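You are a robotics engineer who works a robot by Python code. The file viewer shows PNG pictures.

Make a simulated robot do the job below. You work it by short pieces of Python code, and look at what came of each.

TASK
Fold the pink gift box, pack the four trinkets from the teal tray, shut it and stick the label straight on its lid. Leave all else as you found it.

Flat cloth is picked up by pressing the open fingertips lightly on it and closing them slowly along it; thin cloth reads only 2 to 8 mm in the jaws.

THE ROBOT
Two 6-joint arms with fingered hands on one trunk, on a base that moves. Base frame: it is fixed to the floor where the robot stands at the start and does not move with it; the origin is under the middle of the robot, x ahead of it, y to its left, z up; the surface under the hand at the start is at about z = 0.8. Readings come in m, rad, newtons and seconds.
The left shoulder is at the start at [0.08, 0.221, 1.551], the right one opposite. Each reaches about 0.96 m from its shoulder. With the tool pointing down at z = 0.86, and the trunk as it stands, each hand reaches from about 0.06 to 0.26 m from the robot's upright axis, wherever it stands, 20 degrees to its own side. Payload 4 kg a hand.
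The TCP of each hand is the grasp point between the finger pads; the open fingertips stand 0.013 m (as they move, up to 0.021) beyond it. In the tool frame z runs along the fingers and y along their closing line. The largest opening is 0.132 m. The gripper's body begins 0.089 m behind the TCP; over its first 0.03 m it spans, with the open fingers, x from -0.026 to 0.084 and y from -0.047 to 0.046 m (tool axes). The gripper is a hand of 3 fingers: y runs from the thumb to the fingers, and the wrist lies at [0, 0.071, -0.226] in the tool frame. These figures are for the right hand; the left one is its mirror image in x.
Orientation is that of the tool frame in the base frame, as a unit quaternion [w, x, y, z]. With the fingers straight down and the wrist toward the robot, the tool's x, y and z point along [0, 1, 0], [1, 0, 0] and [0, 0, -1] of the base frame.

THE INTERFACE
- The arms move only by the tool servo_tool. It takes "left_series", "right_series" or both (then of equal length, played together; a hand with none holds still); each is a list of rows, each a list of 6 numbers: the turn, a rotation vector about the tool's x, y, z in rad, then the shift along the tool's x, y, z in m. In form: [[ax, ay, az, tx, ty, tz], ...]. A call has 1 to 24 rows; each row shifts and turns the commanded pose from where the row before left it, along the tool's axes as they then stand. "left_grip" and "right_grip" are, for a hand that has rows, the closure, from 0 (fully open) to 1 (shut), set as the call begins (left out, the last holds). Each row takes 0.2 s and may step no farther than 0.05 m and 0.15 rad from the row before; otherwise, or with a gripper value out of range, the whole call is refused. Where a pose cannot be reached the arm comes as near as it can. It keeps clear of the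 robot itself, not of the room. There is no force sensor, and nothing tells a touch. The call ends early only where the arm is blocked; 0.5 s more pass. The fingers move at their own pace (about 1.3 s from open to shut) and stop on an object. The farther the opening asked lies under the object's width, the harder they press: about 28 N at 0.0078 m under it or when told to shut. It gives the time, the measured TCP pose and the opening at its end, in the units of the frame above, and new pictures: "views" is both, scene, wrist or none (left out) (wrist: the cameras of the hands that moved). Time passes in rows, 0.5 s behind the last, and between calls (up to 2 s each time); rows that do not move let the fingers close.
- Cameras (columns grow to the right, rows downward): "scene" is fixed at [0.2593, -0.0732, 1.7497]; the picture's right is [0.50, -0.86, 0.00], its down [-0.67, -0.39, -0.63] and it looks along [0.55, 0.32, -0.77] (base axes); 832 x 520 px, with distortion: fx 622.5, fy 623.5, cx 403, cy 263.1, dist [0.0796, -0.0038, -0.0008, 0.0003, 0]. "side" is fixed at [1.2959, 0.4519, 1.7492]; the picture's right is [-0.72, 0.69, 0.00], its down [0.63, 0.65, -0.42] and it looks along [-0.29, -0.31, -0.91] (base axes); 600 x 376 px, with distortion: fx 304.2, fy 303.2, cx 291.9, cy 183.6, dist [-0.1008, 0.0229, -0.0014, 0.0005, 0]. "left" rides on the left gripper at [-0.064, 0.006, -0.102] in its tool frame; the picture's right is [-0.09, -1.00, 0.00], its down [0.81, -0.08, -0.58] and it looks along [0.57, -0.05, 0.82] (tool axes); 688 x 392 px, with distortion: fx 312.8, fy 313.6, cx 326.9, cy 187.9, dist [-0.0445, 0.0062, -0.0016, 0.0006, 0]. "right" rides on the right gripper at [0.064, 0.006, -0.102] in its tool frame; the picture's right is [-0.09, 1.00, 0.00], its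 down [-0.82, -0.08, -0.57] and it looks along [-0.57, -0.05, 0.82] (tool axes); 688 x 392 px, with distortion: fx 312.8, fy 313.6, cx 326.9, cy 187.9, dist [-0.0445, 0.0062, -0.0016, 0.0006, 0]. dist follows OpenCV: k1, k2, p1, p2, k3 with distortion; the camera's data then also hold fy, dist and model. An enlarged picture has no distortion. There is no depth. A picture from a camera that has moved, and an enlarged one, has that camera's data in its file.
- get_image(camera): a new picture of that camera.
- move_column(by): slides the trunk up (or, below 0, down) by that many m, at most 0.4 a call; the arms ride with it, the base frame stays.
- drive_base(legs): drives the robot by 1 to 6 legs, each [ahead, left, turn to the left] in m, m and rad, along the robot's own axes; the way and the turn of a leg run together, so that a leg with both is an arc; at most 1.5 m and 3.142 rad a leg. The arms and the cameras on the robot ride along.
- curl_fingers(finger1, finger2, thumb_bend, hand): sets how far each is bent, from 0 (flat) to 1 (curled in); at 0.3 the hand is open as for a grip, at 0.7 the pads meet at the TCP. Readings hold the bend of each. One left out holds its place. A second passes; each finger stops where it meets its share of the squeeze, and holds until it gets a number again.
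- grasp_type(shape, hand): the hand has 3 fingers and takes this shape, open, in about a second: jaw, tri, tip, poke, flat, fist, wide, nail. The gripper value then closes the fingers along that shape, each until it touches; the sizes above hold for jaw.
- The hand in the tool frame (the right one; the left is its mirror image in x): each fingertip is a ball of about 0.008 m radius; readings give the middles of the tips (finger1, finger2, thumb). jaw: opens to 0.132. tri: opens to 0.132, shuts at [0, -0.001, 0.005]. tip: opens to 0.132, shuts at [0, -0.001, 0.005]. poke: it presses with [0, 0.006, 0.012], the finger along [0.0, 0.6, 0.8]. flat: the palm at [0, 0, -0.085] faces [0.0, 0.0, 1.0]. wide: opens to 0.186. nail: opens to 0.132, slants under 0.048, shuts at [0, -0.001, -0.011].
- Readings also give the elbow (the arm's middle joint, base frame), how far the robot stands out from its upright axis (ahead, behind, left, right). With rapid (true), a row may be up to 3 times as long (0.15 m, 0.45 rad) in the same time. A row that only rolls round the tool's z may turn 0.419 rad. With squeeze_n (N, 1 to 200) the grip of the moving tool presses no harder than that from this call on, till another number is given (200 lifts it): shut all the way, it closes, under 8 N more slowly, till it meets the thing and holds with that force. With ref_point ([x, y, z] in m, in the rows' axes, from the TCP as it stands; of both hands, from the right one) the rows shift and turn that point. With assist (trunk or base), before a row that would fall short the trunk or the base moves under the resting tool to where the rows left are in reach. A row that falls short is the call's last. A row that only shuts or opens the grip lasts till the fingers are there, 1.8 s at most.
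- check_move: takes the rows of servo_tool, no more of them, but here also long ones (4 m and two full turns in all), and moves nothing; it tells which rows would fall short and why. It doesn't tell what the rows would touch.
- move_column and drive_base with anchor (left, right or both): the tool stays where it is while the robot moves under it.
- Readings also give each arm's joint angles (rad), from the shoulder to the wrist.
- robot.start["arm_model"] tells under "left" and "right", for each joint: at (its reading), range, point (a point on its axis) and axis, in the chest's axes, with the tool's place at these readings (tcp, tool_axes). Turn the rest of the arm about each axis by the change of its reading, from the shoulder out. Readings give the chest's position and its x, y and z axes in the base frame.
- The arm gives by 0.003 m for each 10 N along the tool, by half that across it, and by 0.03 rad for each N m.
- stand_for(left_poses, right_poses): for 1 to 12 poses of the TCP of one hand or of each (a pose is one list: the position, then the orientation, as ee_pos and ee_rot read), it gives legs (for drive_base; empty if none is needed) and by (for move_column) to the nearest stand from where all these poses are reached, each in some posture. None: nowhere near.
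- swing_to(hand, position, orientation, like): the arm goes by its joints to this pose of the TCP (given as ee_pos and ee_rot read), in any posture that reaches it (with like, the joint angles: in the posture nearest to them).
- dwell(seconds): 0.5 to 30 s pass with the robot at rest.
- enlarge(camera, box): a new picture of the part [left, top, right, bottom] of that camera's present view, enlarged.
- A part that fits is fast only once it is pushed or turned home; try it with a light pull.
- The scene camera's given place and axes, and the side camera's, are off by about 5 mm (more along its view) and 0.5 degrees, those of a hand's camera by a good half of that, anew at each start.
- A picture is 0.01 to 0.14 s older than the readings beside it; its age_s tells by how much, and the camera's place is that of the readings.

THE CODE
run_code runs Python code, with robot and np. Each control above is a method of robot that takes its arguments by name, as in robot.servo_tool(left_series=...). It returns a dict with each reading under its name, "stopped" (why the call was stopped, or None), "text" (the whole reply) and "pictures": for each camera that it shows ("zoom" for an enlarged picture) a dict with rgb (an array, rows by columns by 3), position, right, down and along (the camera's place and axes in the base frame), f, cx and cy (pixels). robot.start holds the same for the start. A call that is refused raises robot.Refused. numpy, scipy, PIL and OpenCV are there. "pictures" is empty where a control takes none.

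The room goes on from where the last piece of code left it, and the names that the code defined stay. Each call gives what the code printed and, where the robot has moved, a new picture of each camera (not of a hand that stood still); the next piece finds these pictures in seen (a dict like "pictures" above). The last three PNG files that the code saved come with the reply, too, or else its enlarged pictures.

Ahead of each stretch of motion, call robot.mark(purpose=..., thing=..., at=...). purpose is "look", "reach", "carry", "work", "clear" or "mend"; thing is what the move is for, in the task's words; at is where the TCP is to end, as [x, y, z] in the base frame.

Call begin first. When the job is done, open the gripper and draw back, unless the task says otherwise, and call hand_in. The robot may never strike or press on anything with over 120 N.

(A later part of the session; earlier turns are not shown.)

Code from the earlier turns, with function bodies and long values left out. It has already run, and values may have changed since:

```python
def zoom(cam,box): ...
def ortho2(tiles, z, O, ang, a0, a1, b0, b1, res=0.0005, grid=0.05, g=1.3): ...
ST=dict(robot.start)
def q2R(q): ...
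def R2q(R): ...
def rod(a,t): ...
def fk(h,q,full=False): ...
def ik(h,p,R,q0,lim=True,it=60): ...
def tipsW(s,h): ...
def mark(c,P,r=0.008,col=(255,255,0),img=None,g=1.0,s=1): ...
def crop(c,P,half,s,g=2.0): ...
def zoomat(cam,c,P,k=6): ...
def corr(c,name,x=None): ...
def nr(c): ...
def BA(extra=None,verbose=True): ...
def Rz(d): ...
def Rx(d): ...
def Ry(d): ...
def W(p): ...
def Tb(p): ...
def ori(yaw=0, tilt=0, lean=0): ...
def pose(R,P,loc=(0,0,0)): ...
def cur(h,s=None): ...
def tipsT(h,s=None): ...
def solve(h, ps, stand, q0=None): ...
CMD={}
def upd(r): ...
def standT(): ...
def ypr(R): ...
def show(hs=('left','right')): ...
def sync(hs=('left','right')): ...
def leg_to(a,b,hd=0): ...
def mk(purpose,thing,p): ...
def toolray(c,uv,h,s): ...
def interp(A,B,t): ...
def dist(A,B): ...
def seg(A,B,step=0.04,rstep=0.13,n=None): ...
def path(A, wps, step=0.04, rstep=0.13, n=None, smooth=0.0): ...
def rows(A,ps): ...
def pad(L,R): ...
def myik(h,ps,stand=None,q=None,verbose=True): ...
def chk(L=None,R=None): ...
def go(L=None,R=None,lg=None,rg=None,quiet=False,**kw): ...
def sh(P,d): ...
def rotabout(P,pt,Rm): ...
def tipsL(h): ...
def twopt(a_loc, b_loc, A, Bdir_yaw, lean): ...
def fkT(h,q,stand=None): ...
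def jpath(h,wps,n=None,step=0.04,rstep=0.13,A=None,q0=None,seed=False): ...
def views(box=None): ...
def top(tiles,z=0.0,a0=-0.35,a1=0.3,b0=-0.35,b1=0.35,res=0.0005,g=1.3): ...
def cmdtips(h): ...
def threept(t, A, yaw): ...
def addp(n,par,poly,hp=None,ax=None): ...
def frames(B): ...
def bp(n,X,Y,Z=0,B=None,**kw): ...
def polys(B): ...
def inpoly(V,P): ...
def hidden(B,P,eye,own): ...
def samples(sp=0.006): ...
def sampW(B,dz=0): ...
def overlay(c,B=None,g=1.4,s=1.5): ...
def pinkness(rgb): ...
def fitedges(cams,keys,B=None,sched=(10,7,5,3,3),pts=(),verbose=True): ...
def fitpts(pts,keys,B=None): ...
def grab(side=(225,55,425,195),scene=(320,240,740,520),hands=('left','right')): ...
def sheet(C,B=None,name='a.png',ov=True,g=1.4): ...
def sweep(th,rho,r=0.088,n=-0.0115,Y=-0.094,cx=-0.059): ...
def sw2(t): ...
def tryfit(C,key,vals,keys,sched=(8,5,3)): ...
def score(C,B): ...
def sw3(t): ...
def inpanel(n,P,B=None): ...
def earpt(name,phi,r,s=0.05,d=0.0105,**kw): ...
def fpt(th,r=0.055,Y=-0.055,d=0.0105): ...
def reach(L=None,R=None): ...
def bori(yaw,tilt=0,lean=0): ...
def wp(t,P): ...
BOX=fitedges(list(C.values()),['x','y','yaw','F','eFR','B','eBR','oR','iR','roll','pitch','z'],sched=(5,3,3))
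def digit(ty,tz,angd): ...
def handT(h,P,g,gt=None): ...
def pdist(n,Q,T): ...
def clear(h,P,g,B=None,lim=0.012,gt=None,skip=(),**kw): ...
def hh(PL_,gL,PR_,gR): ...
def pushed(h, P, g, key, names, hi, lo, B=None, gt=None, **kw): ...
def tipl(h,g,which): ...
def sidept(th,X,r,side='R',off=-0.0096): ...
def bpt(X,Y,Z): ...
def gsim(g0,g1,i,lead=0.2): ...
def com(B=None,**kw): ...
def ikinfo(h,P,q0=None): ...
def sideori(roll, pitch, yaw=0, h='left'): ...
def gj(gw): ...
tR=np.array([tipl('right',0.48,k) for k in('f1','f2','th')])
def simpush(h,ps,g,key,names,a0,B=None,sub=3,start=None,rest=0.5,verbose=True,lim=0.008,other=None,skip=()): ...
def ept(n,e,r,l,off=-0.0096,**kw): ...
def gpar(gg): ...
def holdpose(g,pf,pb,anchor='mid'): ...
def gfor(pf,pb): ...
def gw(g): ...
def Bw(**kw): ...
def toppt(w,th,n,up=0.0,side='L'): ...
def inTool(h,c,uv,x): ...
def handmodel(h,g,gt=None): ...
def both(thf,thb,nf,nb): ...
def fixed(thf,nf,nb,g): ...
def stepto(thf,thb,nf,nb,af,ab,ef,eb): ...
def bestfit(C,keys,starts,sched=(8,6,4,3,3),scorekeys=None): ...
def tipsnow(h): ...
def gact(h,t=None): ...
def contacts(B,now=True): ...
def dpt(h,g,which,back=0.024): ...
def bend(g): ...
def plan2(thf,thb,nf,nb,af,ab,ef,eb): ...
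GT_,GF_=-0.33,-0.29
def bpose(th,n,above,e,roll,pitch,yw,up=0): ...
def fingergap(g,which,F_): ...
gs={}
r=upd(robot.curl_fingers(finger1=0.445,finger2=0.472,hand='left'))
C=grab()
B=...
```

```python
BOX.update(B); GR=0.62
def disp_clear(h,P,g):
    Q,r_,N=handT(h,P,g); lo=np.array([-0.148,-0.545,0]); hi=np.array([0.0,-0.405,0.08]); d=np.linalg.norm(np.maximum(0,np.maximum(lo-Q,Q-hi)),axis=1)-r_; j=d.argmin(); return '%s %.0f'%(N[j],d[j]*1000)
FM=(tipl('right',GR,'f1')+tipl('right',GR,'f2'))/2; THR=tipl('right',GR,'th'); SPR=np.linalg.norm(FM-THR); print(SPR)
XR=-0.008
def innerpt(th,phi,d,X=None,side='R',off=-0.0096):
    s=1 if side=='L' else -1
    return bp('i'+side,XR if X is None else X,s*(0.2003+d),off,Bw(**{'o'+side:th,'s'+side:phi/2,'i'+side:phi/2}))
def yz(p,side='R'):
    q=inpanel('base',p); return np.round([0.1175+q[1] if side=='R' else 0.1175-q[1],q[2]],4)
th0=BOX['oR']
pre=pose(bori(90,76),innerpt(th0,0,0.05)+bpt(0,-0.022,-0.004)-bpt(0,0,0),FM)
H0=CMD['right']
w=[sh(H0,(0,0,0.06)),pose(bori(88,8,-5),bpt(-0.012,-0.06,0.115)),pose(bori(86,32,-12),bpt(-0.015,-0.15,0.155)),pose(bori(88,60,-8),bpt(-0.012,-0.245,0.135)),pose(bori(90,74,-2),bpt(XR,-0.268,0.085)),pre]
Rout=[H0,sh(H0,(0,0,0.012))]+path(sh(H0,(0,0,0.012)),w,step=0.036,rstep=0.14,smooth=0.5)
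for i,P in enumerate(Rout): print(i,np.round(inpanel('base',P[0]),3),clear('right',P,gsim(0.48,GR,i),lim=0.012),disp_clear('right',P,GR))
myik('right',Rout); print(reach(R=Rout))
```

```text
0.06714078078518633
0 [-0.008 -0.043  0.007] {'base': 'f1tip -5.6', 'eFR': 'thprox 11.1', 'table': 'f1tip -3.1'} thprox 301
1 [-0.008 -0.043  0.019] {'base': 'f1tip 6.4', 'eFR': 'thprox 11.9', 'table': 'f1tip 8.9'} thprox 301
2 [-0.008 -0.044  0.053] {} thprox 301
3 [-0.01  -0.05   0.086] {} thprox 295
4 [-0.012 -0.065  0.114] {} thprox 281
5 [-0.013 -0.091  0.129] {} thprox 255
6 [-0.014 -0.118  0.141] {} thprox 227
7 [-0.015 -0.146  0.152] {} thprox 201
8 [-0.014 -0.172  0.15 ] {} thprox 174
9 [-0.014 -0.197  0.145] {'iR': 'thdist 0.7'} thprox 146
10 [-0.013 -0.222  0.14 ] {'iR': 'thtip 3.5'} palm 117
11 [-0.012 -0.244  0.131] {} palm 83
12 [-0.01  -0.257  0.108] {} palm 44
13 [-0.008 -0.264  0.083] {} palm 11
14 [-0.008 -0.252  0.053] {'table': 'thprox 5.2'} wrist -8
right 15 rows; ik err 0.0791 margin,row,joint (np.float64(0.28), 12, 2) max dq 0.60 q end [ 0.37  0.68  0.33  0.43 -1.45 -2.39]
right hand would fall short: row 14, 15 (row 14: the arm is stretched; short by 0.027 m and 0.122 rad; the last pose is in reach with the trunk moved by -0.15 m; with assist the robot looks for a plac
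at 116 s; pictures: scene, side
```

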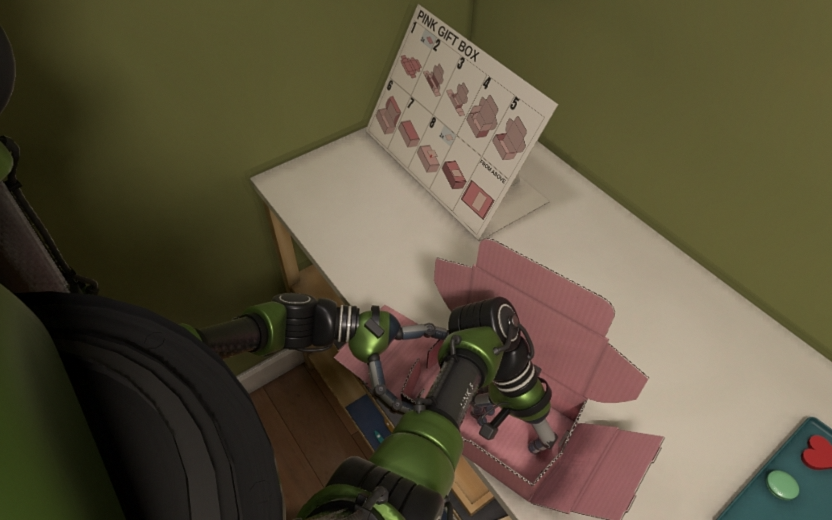

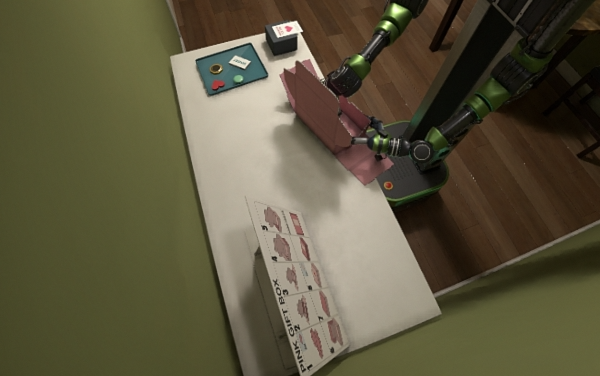

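```python
F1R=tipl('right',GR,'f1')
pre=pose(bori(62,64),innerpt(th0,0,0.048,-0.02)+bpt(0,-0.026,-0.002)-bpt(0,0,0),F1R)
w=[sh(H0,(0,0,0.06)),pose(bori(86,8,-5),bpt(-0.012,-0.06,0.12)),pose(bori(76,30,-12),bpt(-0.018,-0.15,0.165)),pose(bori(65,54,-8),bpt(-0.022,-0.245,0.155)),pose(bori(62,63,-2),bpt(-0.02,-0.278,0.095)),pre]
Rout=[H0,sh(H0,(0,0,0.012))]+path(sh(H0,(0,0,0.012)),w,step=0.038,rstep=0.14,smooth=0.5)
for i,P in enumerate(Rout): print(i,np.round(inpanel('base',P[0]),3),clear('right',P,gsim(0.48,GR,i),lim=0.012),disp_clear('right',P,GR))
w=[pose(bori(yw,tl),innerpt(th0,ph,d,-0.02),F1R) for ph,d,yw,tl in((4,0.048,62,64),(25,0.049,64,65),(50,0.049,67,66),(75,0.048,70,67),(96,0.047,73,67))]
R1=path(pre,w,step=0.017)
def rollsim(h,P,g,th,side='R',ph0=0):
    Q,r_,N=handT(h,P,g)
    for ph in np.arange(ph0,181,1.0):
        Bx=Bw(**{'o'+side:th,'s'+side:ph/2,'i'+side:ph/2}); d,q=pdist('i'+side,Q,frames(Bx)); d=d-r_; j=d.argmin()
        if d[j]>0: break
    return ph,str(N[j]),round(abs(q[j][1])-0.2003,3),round(q[j][0],3),clear(h,P,g,Bx,lim=0.01,skip=('i'+side,))
ph=0
for P in R1:
    o=rollsim('right',P,GR,th0,ph0=ph); ph=o[0]; print(o,'thumb',yz(P[0]+P[1]@THR),disp_clear('right',P,GR))
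myik('right',Rout+R1); print(reach(R=Rout+R1))
```

```text
0 [-0.008 -0.043  0.007] {'base': 'f1tip -5.6', 'eFR': 'thprox 11.1', 'table': 'f1tip -3.1'} thprox 301
1 [-0.008 -0.043  0.019] {'base': 'f1tip 6.4', 'eFR': 'thprox 11.9', 'table': 'f1tip 8.9'} thprox 301
2 [-0.008 -0.044  0.056] {} thprox 301
3 [-0.01  -0.051  0.092] {} thprox 295
4 [-0.012 -0.067  0.121] {} thprox 280
5 [-0.014 -0.095  0.138] {} thprox 252
6 [-0.016 -0.125  0.152] {} thprox 224
7 [-0.018 -0.154  0.163] {} thprox 196
8 [-0.019 -0.184  0.161] {} thprox 165
9 [-0.021 -0.214  0.158] {} thprox 134
10 [-0.022 -0.242  0.152] {} thprox 103
11 [-0.021 -0.262  0.124] {} palm 71
12 [-0.02  -0.274  0.091] {} palm 30
13 [-0.018 -0.264  0.057] {} palm 5
(np.float64(0.0), 'f1mid', np.float64(0.079), np.float64(-0.027), {}) thumb [-0.1403  0.0273] palm 20
(np.float64(11.0), 'f1mid', np.float64(0.071), np.float64(-0.027), {}) thumb [-0.1252  0.0319] wrist 32
(np.float64(26.0), 'f1tip', np.float64(0.049), np.float64(-0.02), {}) thumb [-0.1126  0.0422] wrist 45
(np.float64(44.0), 'f1tip', np.float64(0.048), np.float64(-0.02), {}) thumb [-0.0969  0.0467] wrist 56
(np.float64(61.0), 'f1tip', np.float64(0.047), np.float64(-0.02), {}) thumb [-0.0809  0.0469] wrist 65
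(np.float64(78.0), 'f1tip', np.float64(0.047), np.float64(-0.02), {'oR': 'thtip 6.8', 'sR': 'thtip 7.1'}) thumb [-0.065   0.0433] wrist 73
(np.float64(96.0), 'f1tip', np.float64(0.047), np.float64(-0.02), {'oR': 'thtip 2.8'}) thumb [-0.0513  0.0349] wrist 81
right 21 rows; ik err 0.0000 margin,row,joint (np.float64(0.3), 4, 4) max dq 0.28 q end [ 0.25  0.36  0.87  0.46 -1.38 -1.95]
every row is in reach
at 116 s; pictures: scene, side
```

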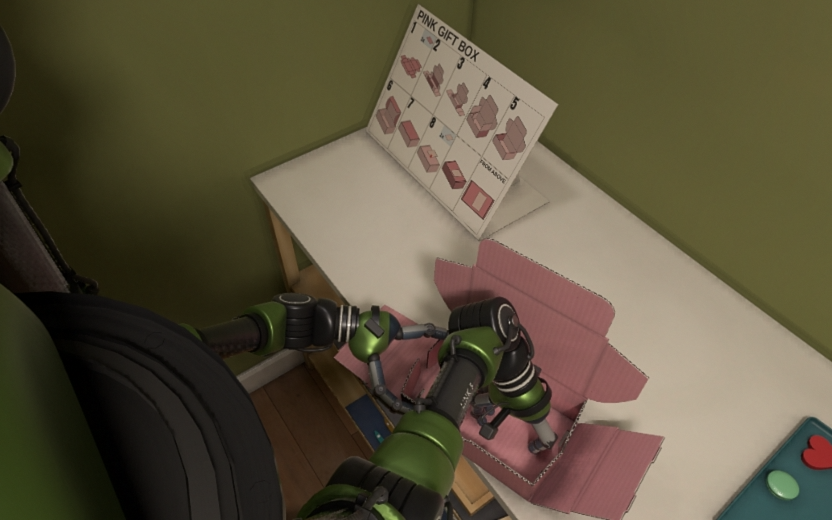

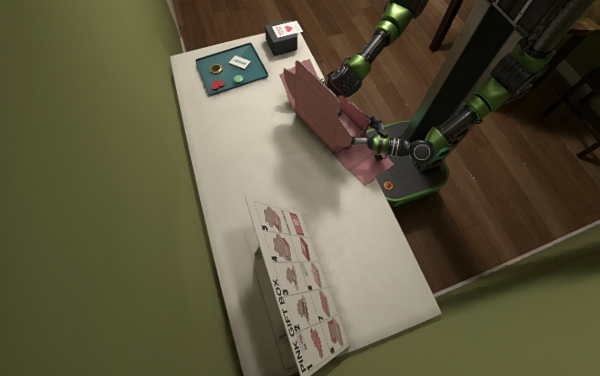

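```python
pre=pose(bori(62,63),innerpt(th0,0,0.048,-0.02)+bpt(0,-0.017,0.0)-bpt(0,0,0),F1R)
w=[sh(H0,(0,0,0.06)),pose(bori(86,8,-5),bpt(-0.012,-0.06,0.12)),pose(bori(76,30,-12),bpt(-0.018,-0.15,0.165)),pose(bori(65,54,-8),bpt(-0.022,-0.24,0.155)),pose(bori(62,62,-2),bpt(-0.02,-0.272,0.10)),sh(pre,bpt(0,-0.008,0.012)-bpt(0,0,0)),pre]
Rout=[H0,sh(H0,(0,0,0.012))]+path(sh(H0,(0,0,0.012)),w,step=0.036,rstep=0.14,smooth=0.4)
prev=Rout[7]
for i,P in enumerate(Rout[8:]):
    print(i+8,[clear('right',interp(prev,P,t),GR,lim=0.012) for t in(0.5,1)],disp_clear('right',P,GR)); prev=P
Lq=[sh(CMD['left'],bpt(0.0015,0,-0.001)-bpt(0,0,0))]
txt=reach(Lq,Rout); print(txt)
if 'every row' in txt:
    mk('reach','right side wall of the pink gift box',pre[0])
    go(Lq,Rout,rg=GR)
    C=grab(side=(225,45,425,195))
    B=bestfit(C,['x','y','yaw','F','B','eBL','eFL','eFR','eBR','oR'],[dict(),dict(F=82,B=84)],sched=(8,6,4,3,3))
    print(np.round(inpanel('F',tipsT('left'),B),4)); contacts(B,False); sheet(C,B)
```

```text
8 [{}, {}] thprox 166
9 [{}, {'iR': 'thtip 12.0'}] thprox 135
10 [{}, {}] thprox 106
11 [{}, {}] palm 73
12 [{}, {'iR': 'f1tip 10.4'}] palm 33
13 [{'iR': 'f1dist 5.6'}, {'iR': 'f1dist 8.0'}] palm 15
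every row is in reach
NOTE ["left joints allow a turn about the tool's z of: [1.396, -0.349]", "right joints allow a turn about the tool's z of: [0.524, -0.873]"]
left [-0.1659  0.0782  0.0559] yaw,tilt,lean [170.9 -23.4  71.2] gap 0.1311  err(mm) [ 2.3 -0.7  0.3] rot [-0.2 -0.3 -0.3]
   tips [[-0.2137, 0.0658, 0.0366], [-0.2096, 0.0594, 0.0597], [-0.0777, 0.108, 0.0703]] q [ 0.209 -0.173  1.169  1.902 -0.869  2.203]
right [-0.0385 -0.2457  0.0605] yaw,tilt,lean [80.  63.  -0.1] gap 0.0507  err(mm) [2.1 1.8 0.7] rot [ 0.  -0.1  0.4]
   tips [[-0.0464, -0.2251, 0.0868], [-0.0237, -0.2287, 0.0874], [-0.0409, -0.2574, 0.0289]] q [ 0.403  0.4    0.833  0.403 -1.342 -1.909]
t 120.0 stand [-0.602 -0.001  0.708  0.565] stopped None
{'x': -0.0868, 'y': 0.0073, 'yaw': 16.0, 'F': 72.6, 'B': 90.0, 'eBL': 94.6, 'eFL': 75.5, 'eFR': 83.1, 'eBR': 84.9, 'oR': 45.9} n [389, 423, 67, 87] med 1.47
[[-0.1204  0.0912 -0.0177]
 [-0.1418  0.0839 -0.0087]
 [-0.11    0.0943  0.1282]]
{'eFL': 'n -0.0202 above -0.0236 tipin 0.0183', 'eBL': 'n 0.0514 above 0.0063 tipin 0.0187'} g 0.34 -0.28
at 120 s; pictures: scene, right, side, a.png
```

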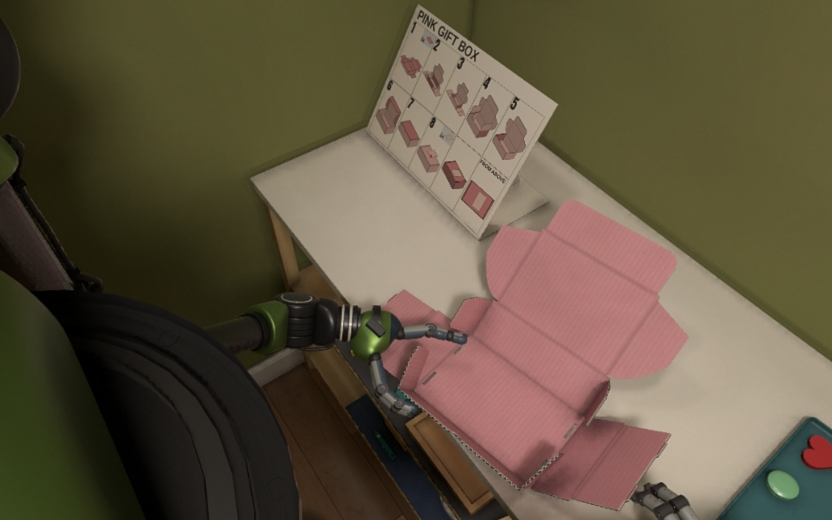

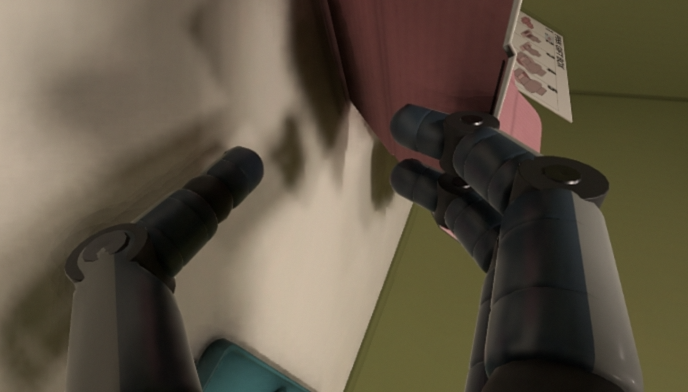

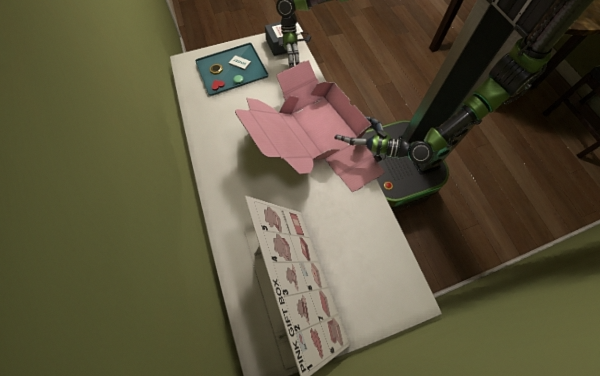

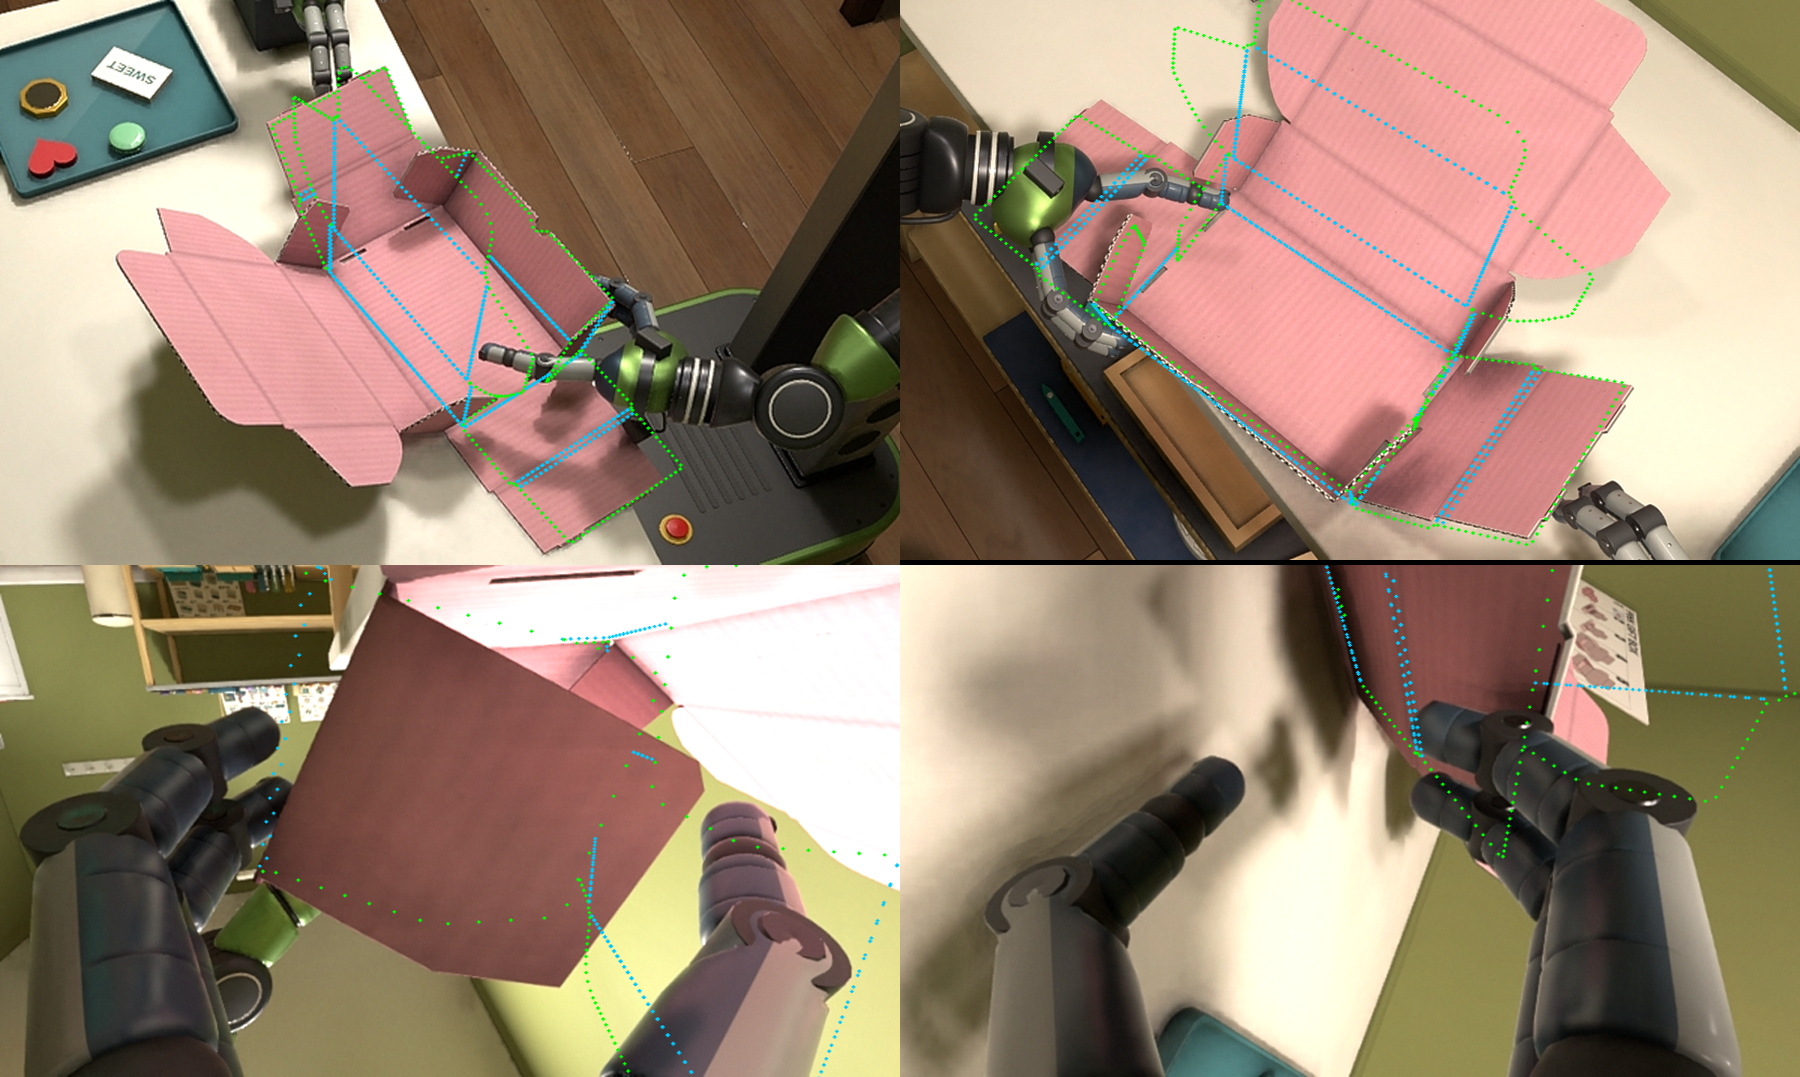

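```python
C=grab(side=(225,45,425,195),scene=(320,220,740,520))
B=bestfit(C,['x','y','yaw','F','B','eBL','eFL','eFR','eBR','oR'],[dict(x=-0.078,y=0.003,yaw=y_,F=60,B=b_,eBL=78,eFL=76,eFR=80,eBR=80,oR=46) for y_,b_ in((13,38),(14,42),(12,34))],sched=(16,12,8,6,4,3,3))
sheet(C,B); print(com(B)); print(np.round(inpanel('base',tipsT('left'),B),4)); print(clear('left',cur('left'),0.36,B,gt=-0.3,lim=0.02),clear('right',cur('right'),GR,B,lim=0.02))
```

```text
{'x': -0.0749, 'y': 0.0093, 'yaw': 12.8, 'F': 60.6, 'B': 41.1, 'eBL': 71.8, 'eFL': 72.6, 'eFR': 78.0, 'eBR': 77.8, 'oR': 46.2} n [793, 694, 167, 143] med 0.77
(array([0.0658, 0.0031, 0.0517]), np.float64(0.19732433999999993))
[[-0.1229  0.0858  0.0361]
 [-0.1203  0.0786  0.0592]
 [ 0.0191  0.0969  0.0698]]
{'F': 'f2tip 3.8', 'eFL': 'thprox 8.0', 'oL': 'cam 14.1', 'sL': 'cam 10.1', 'iL': 'cam 3.9'} {'iR': 'f1dist 11.2'}
at 120 s; pictures: a.png
```

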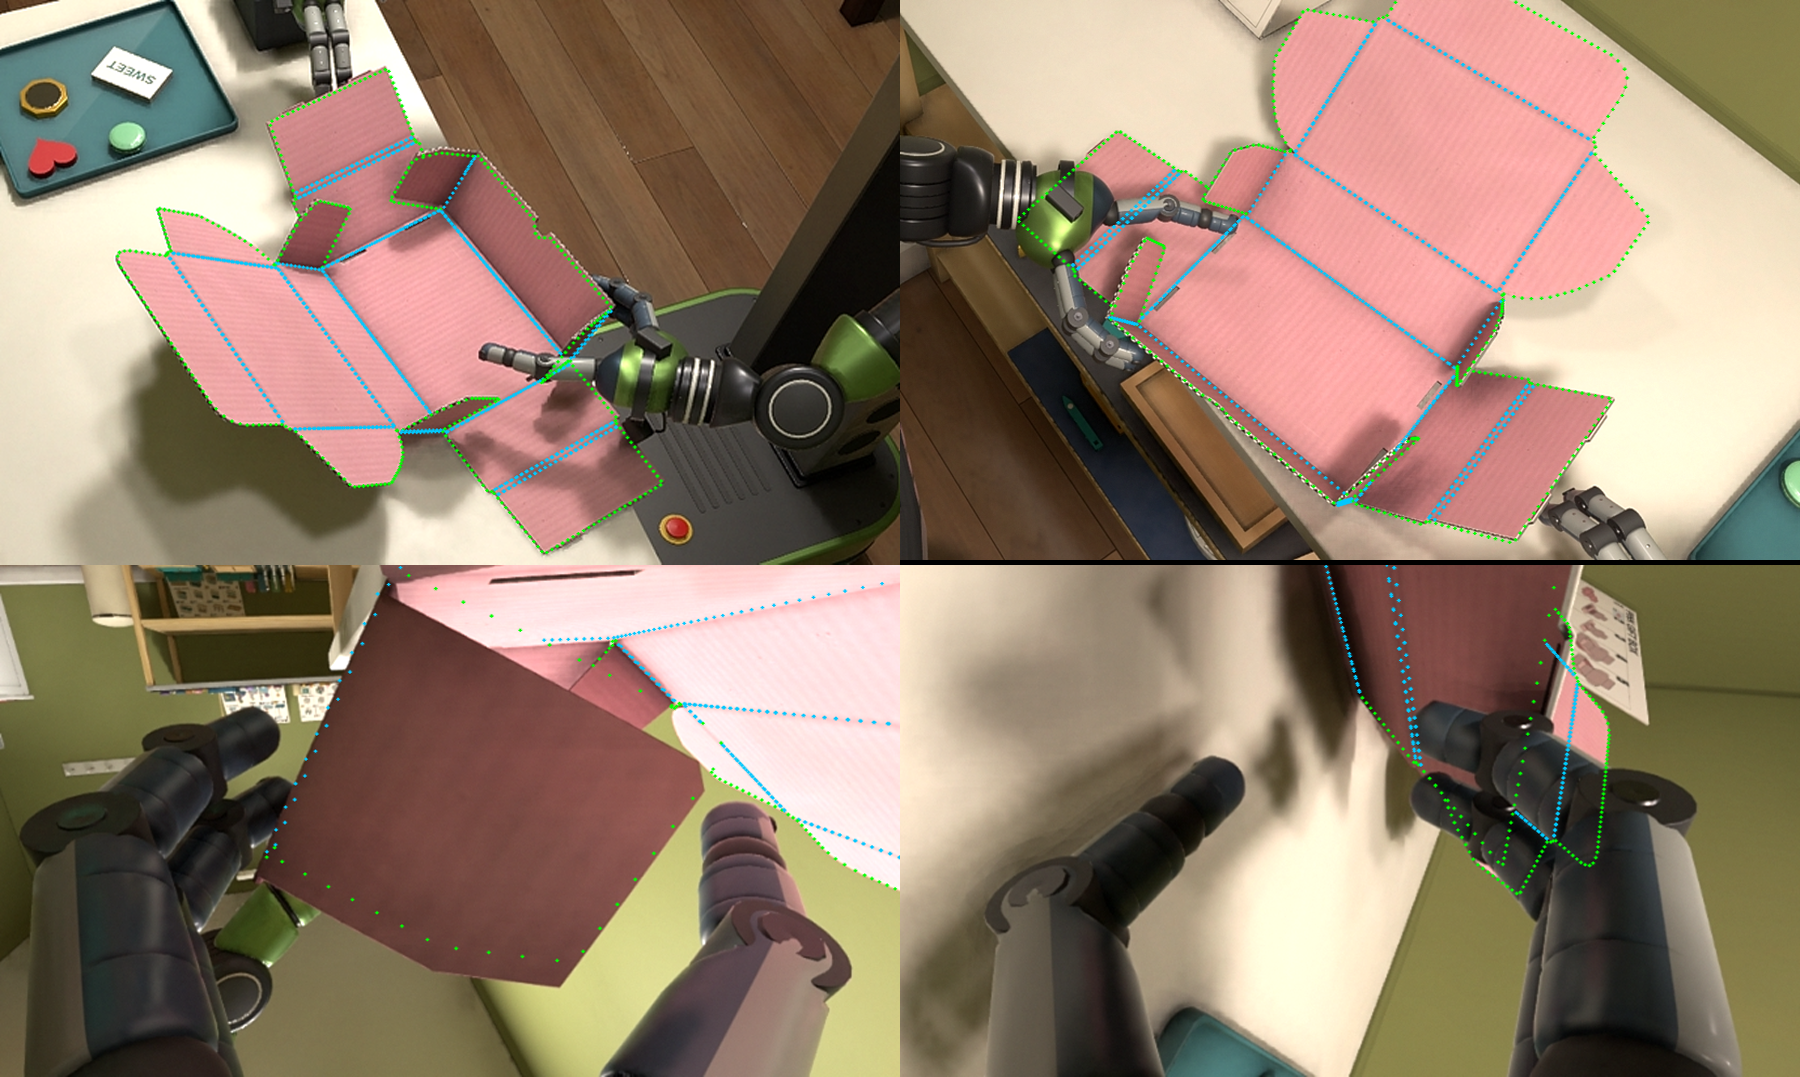

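```python
BOX.update(B)
B=bestfit(C,['x','y','z','yaw','pitch','roll','F','B','eBL','eFL','eFR','eBR','oR','oL'],[dict(),dict(pitch=-2,z=0.003,F=58,B=43),dict(pitch=-4,z=0.006,F=57,B=45)],sched=(8,6,4,3,3))
sheet(C,B); print(clear('left',cur('left'),0.36,B,gt=-0.3,lim=0.02))
for X,Y in((-0.0765,0.1175),(0.0765,0.1175),(-0.0765,-0.1175),(0.0765,-0.1175)): print(np.round(bp('base',X,Y,0,B),4))
```

```text
{'x': -0.0753, 'y': 0.0093, 'z': 0.0033, 'yaw': 12.7, 'pitch': -2.1, 'roll': -0.3, 'F': 57.5, 'B': 43.1, 'eBL': 71.9, 'eFL': 73.0, 'eFR': 80.0, 'eBR': 77.5, 'oR': 45.1, 'oL': 0.6} n [801, 699, 216, 134] med 0.7
{'F': 'f2tip 5.0', 'eFL': 'thprox 6.5', 'oL': 'cam 10.3', 'sL': 'cam 5.9', 'iL': 'cam -1.6'}
[-0.1756  0.1072  0.0056]
[-0.0265  0.1407 -0.    ]
[-0.1241 -0.1221  0.0067]
[ 0.0251 -0.0886  0.0011]
at 120 s; pictures: a.png
```

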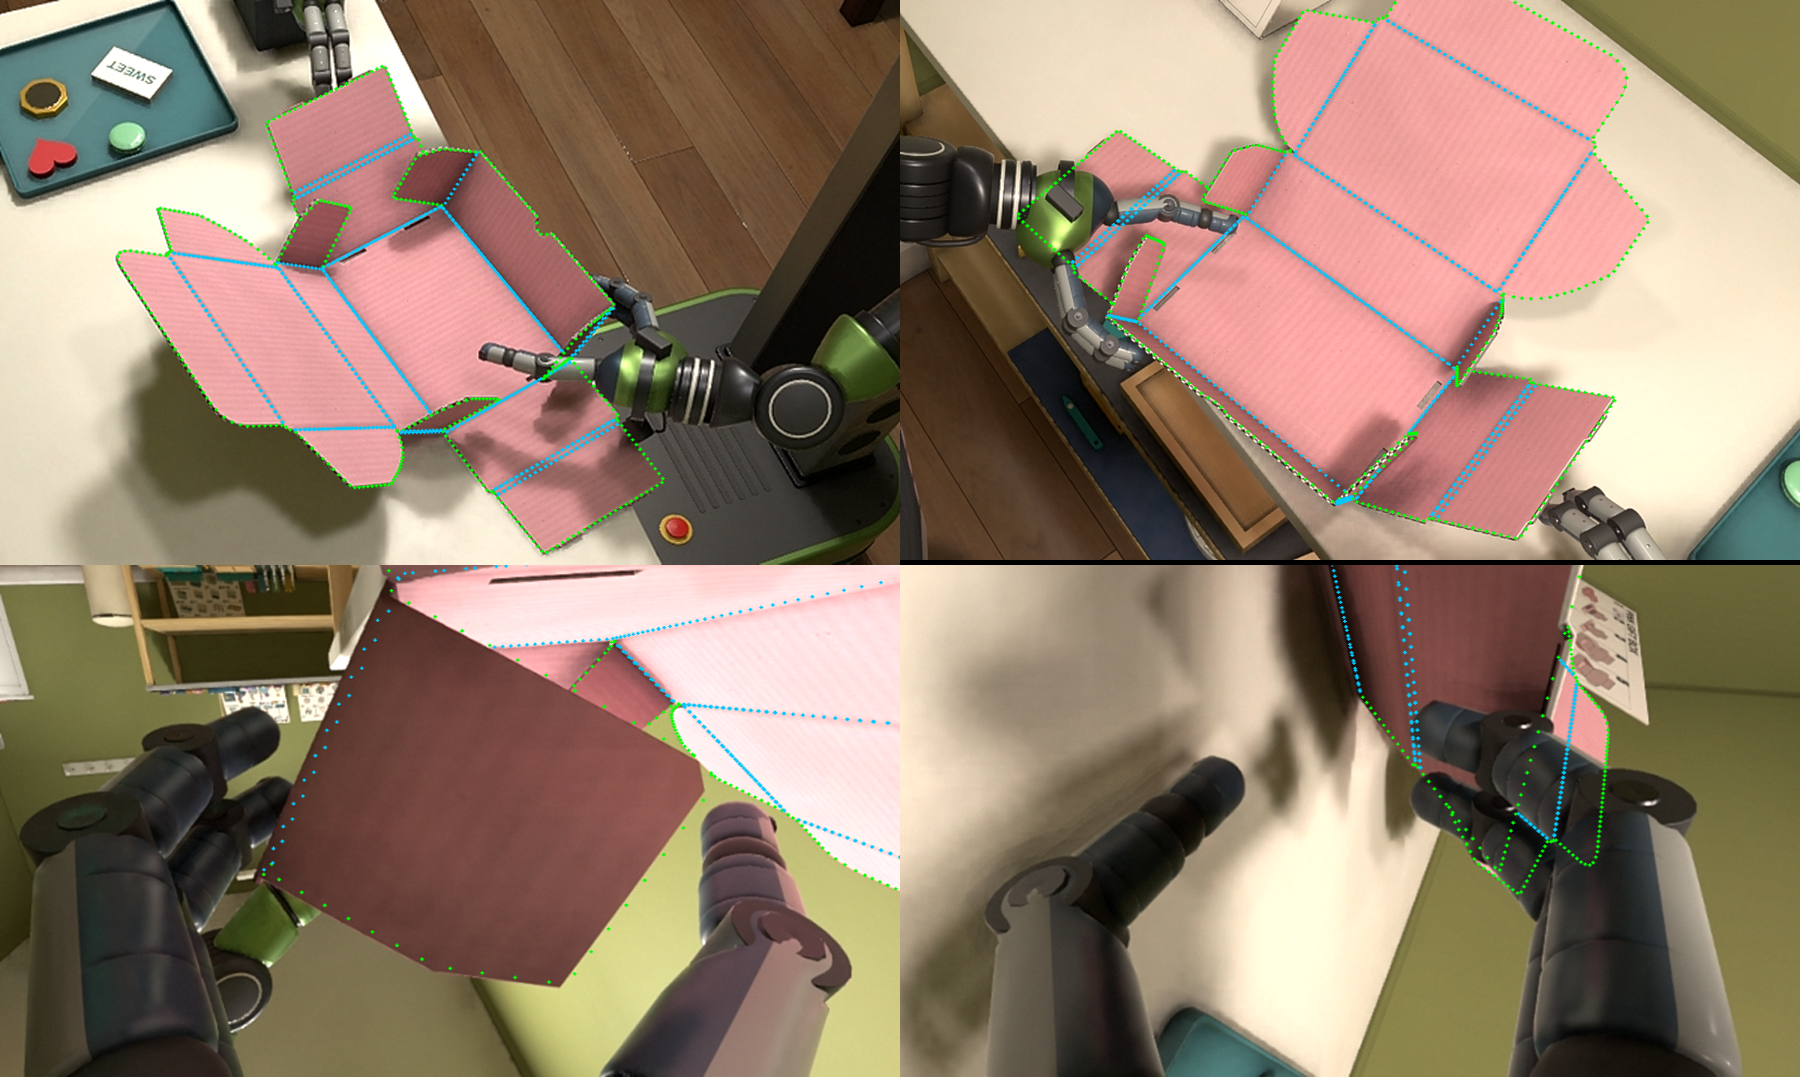

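```python
BOX.update(B); Btip=dict(B); BOX.update(z=0.0005,pitch=0,roll=0,oL=0)
HR=threept(tR,bpt(-0.008,0.0,0.0085),BOX['yaw']+90)
w=[sh(CMD['right'],bpt(0,-0.012,0.016)-bpt(0,0,0)),pose(bori(66,61,-2),bpt(-0.025,-0.272,0.105)),pose(bori(68,54,-8),bpt(-0.024,-0.24,0.16)),pose(bori(78,30,-12),bpt(-0.02,-0.15,0.168)),pose(bori(87,8,-6),bpt(-0.012,-0.06,0.12)),sh(HR,(0,0,0.05)),sh(HR,(0,0,0.008))]
Rin=path(CMD['right'],w,step=0.038,rstep=0.14,smooth=0.4)+[sh(HR,(0,0,-0.001)),sh(HR,(0,0,-0.008))]
prev=CMD['right']
for i,P in enumerate(Rin):
    c=[clear('right',interp(prev,P,t),gsim(GR,0.48,i),Btip,lim=0.008) for t in(0.5,1)]; prev=P
    print(i,c,disp_clear('right',P,0.48),hh(cur('left'),0.3,P,0.48))
print(reach(R=Rin))
```

```text
0 [{'iR': 'f1tip 2.1'}, {}] palm 35 thtip/f1tip 318
1 [{}, {}] thprox 74 thtip/f1tip 312
2 [{}, {}] thprox 104 thtip/f1tip 301
3 [{}, {}] thprox 134 thtip/f1tip 275
4 [{'iR': 'thtip 7.7'}, {}] thprox 164 thtip/f1tip 246
5 [{}, {}] thprox 195 thtip/f1tip 218
6 [{}, {}] thprox 223 thtip/f1tip 183
7 [{}, {}] thprox 252 thtip/f1tip 146
8 [{}, {}] thprox 281 thtip/f1tip 109
9 [{}, {}] thprox 296 thtip/f1dist 81
10 [{}, {}] thprox 304 thtip/f1mid 60
11 [{}, {'base': 'f1tip 4.9'}] thprox 304 thtip/f1prox 51
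12 [{'base': 'f1tip 0.4', 'table': 'f1tip 6.5'}, {'base': 'f1tip -4.0', 'table': 'f1tip 2.0'}] thprox 304 thtip/f1prox 50
13 [{'base': 'f1tip -7.5', 'table': 'f1tip -1.5'}, {'base': 'thdist -7.5', 'table': 'f1tip -5.0'}] thprox 304 thtip/f1prox 50
every row is in reach
at 120 s; pictures: scene, side
```

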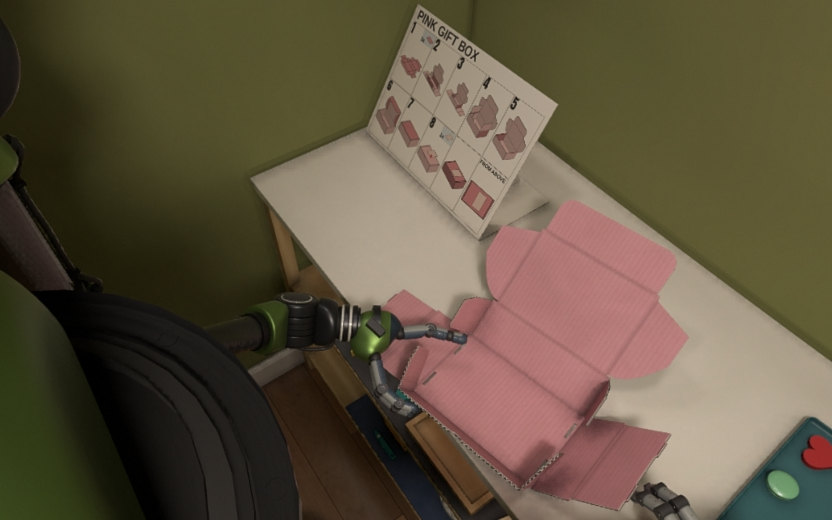

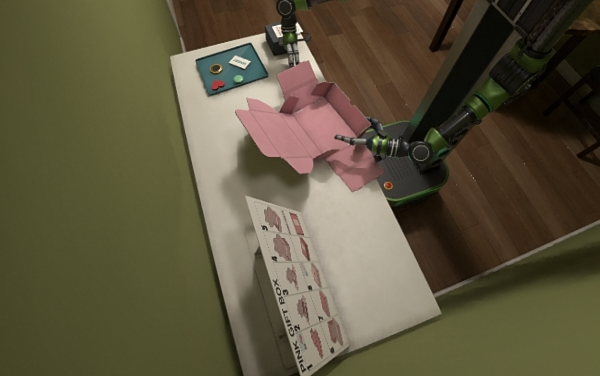

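```python
tR2=np.array([tipl('right',GR,k) for k in('f1','f2','th')])
HR=threept(tR2,bpt(-0.008,-0.004,0.0085),BOX['yaw']+90)
w[-2:]=[sh(HR,(0,0,0.05)),sh(HR,(0,0,0.008))]
Rin=path(CMD['right'],w,step=0.038,rstep=0.14,smooth=0.4)+[sh(HR,(0,0,-0.002)),sh(HR,(0,0,-0.009))]
print([clear('right',interp(CMD['right'],Rin[0],t),GR,Btip,lim=0.01) for t in(0.3,0.6,1)])
txt=reach(R=Rin); print(txt)
if 'every row' in txt:
    mk('mend','base of the pink gift box',Rin[-1][0])
    go(R=Rin)
    C=grab(side=(225,45,425,195),scene=(320,220,740,520))
    B=bestfit(C,['x','y','yaw','F','B','eBL','eFL','eFR','eBR','oR'],[dict(),dict(B=45)],sched=(8,6,4,3,3)); sheet(C,B)
```

```text
[{}, {'iR': 'f1tip 9.0'}, {}]
every row is in reach
NOTE ["right joints allow a turn about the tool's z of: [0.698, -1.571]"]
right [-0.0752 -0.027   0.0133] yaw,tilt,lean [102.7   0.1  -0.1] gap 0.0514  err(mm) [-0.2  1.7  8.8] rot [-0.7 -0.3  0. ]
   tips [[-0.0932, 0.0017, 0.0085], [-0.071, 0.0074, 0.0084], [-0.0682, -0.0599, 0.0096]] q [-0.538  0.44   0.805 -0.653 -1.515 -1.117]
t 123.3 stand [-0.605 -0.001  0.708  0.451] stopped None
{'x': -0.0749, 'y': 0.0105, 'yaw': 12.2, 'F': 59.2, 'B': 42.5, 'eBL': 75.1, 'eFL': 76.3, 'eFR': 77.1, 'eBR': 77.2, 'oR': 45.9} n [755, 601, 188, 125] med 0.75
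at 123 s; pictures: scene, right, side, a.png
```

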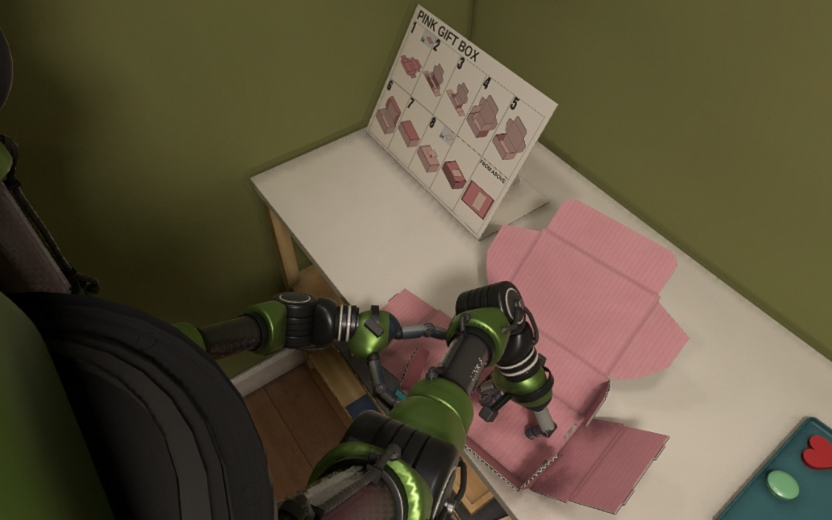

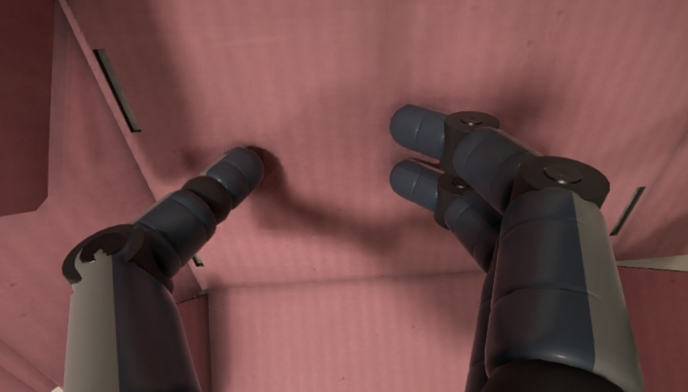

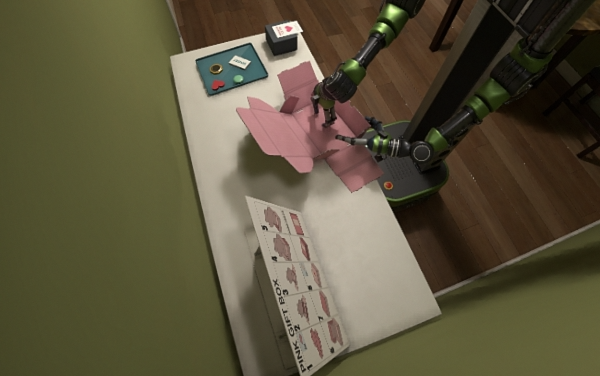

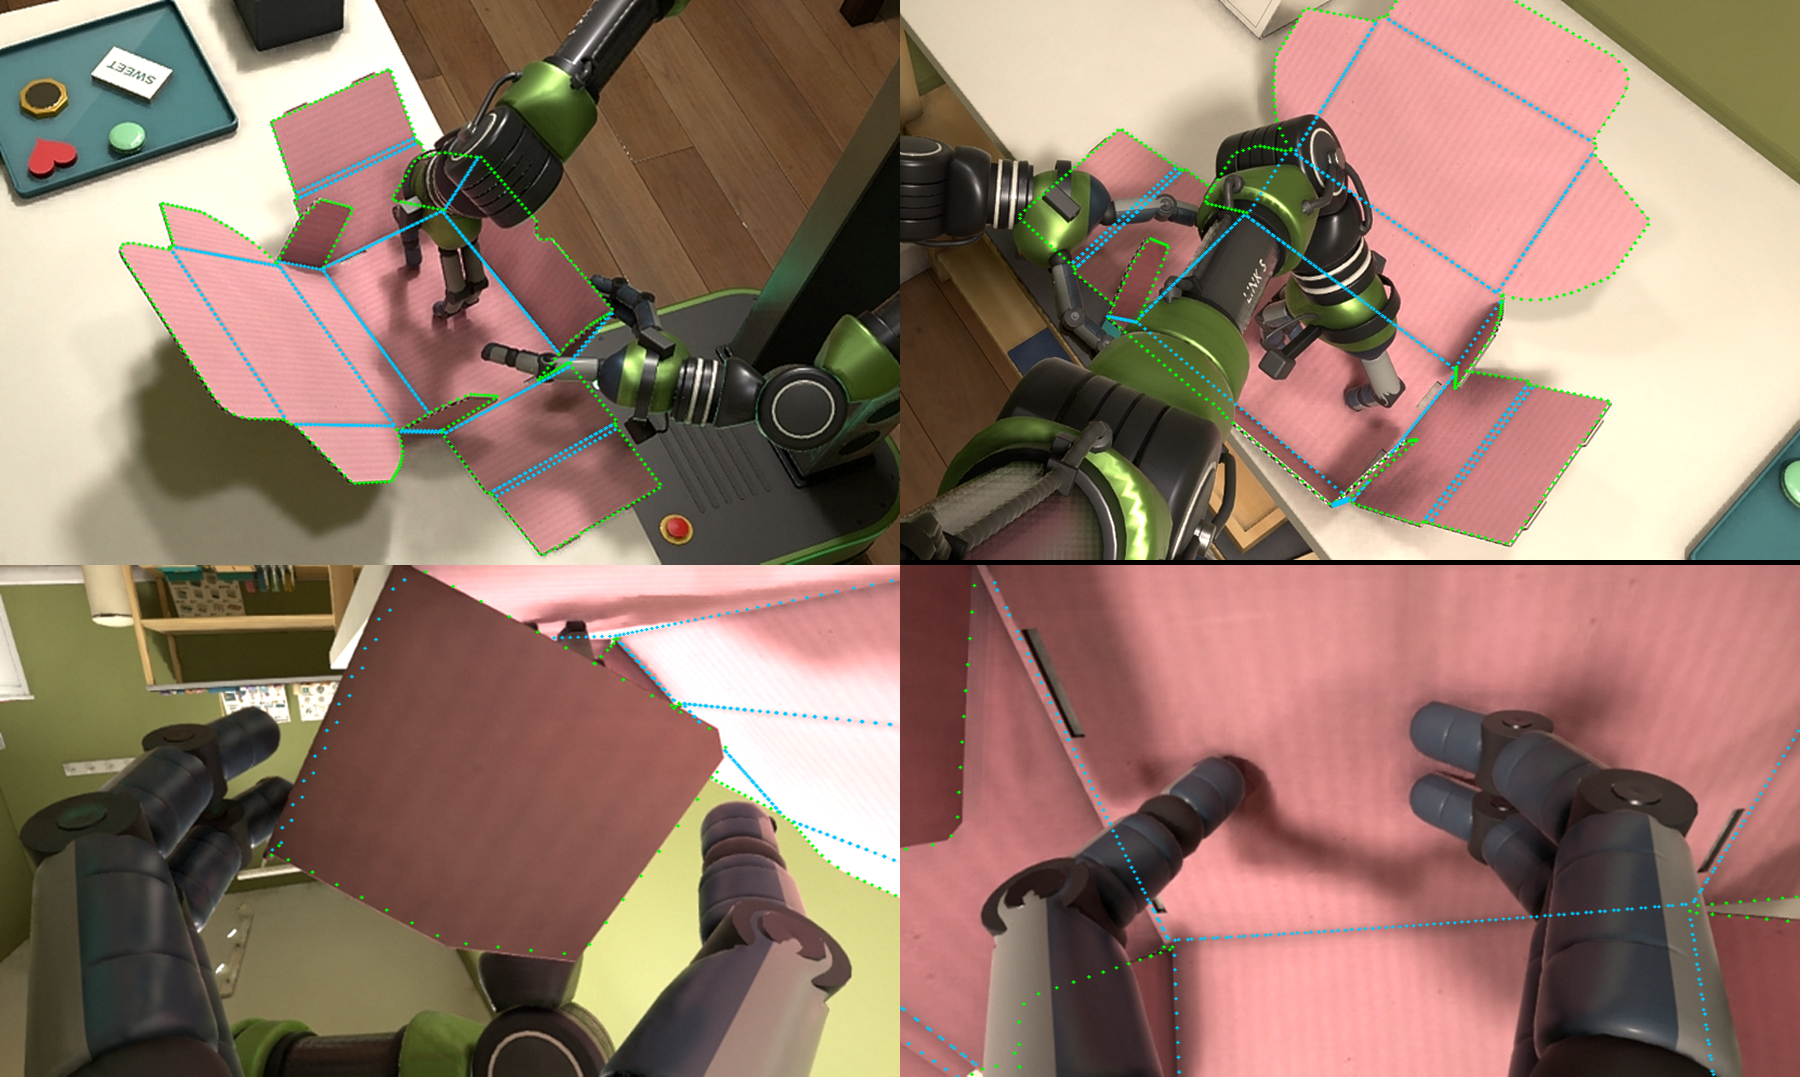

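```python
BOX.update(B); e0=BOX['eBL']; GW=0.02; GT_=GF_=-0.385
TB=dpt('left',GT_,'th',0.026); print(TB)
b0=BOX['B']; NB=0.030
up=sh(CMD['left'],(0,0,0.035))
w0=[up,pose(sideori(86,11,0),bpt(0.06,0.125,0.118),TB),bpose(b0,0.036,0.024,e0,79,10,0,0.004),bpose(b0,NB,0.008,e0,78,10,0)]
w1=[bpose(b0+2,NB,0.003,e0,78,10,0),bpose(53,NB,0.002,79,78,10,-1),bpose(63,NB,0.0015,83,78.5,10,-4),bpose(73,NB,0.001,87,80,10.5,-8),bpose(81,NB,0.001,90,83,11,-11),bpose(85,NB,0.001,91,87,11.5,-9),bpose(86.5,NB,0.001,92,87.5,12,-2)]
BOX['eBL']=e0
Lh0=path(CMD['left'],w0,step=0.026,rstep=0.1,smooth=0.3); Lh1=path(Lh0[-1],w1,step=0.013,rstep=0.06,smooth=0.2)
for i,P in enumerate(Lh0): print(i,clear('left',P,gsim(0.36,GF_,i),gt=GT_,lim=0.008))
for i,P in enumerate(Lh1):
    q=inpanel('base',P[0]+P[1]@TB); th=np.degrees(np.arctan2(q[2],q[0]-0.0765)-np.arctan2(NB,0.0725))
    print(i,round(th),'f1',np.round(inpanel('base',P[0]+P[1]@tipl('left',GF_,'f1')),3),clear('left',P,GF_,Bw(B=th),gt=GT_,lim=0.009,skip=('eBL',)))
myik('left',Lh0+Lh1); print(reach(L=Lh0+Lh1))
```

```text
[ 0.     -0.0833 -0.0316]
0 {}
1 {}
2 {}
3 {}
4 {}
5 {}
6 {'lid': 'thtip 5.3', 'eFL': 'f1mid 3.6', 'eBL': 'thmid -4.4', 'flL': 'thtip 6.7'}
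0 48 f1 [-0.079  0.096  0.096] {'B': 'thtip 5.2', 'lid': 'thtip 4.8', 'eFL': 'f1mid 2.1', 'flL': 'thtip 6.7'}
1 57 f1 [-0.091  0.099  0.098] {'B': 'thtip 4.4', 'lid': 'thtip 4.4', 'eFL': 'f1mid 5.3', 'flL': 'thtip 7.5'}
2 65 f1 [-0.103  0.106  0.098] {'B': 'thtip 4.8', 'lid': 'thtip 5.0', 'eFL': 'f1mid 7.8'}
3 72 f1 [-0.113  0.114  0.094] {'B': 'thtip 5.7', 'lid': 'thtip 6.5'}
4 78 f1 [-0.122  0.121  0.087] {'B': 'thtip 6.8', 'lid': 'thtip 7.9'}
5 83 f1 [-0.128  0.125  0.078] {'B': 'thtip 7.5', 'lid': 'thtip 8.7'}
6 86 f1 [-0.132  0.12   0.068] {'F': 'f1dist 6.9', 'B': 'thtip 7.1', 'lid': 'thtip 8.2', 'iL': 'cam 8.4'}
7 87 f1 [-0.133  0.11   0.067] {'F': 'f1dist 1.0', 'B': 'thtip 5.9', 'lid': 'thtip 7.1', 'eFL': 'f1dist 3.5', 'iL': 'cam 8.0'}
8 88 f1 [-0.134  0.099  0.066] {'F': 'f1mid -3.6', 'B': 'thtip 4.8', 'lid': 'thtip 6.2', 'eFL': 'f1mid -1.3', 'iL': 'cam 7.7'}
left 16 rows; ik err 0.0000 margin,row,joint (np.float64(0.21), 5, 5) max dq 0.15 q end [ 0.22 -0.01  1.03  1.77 -0.91  2.48]
every row is in reach
at 123 s; pictures: scene, side
```

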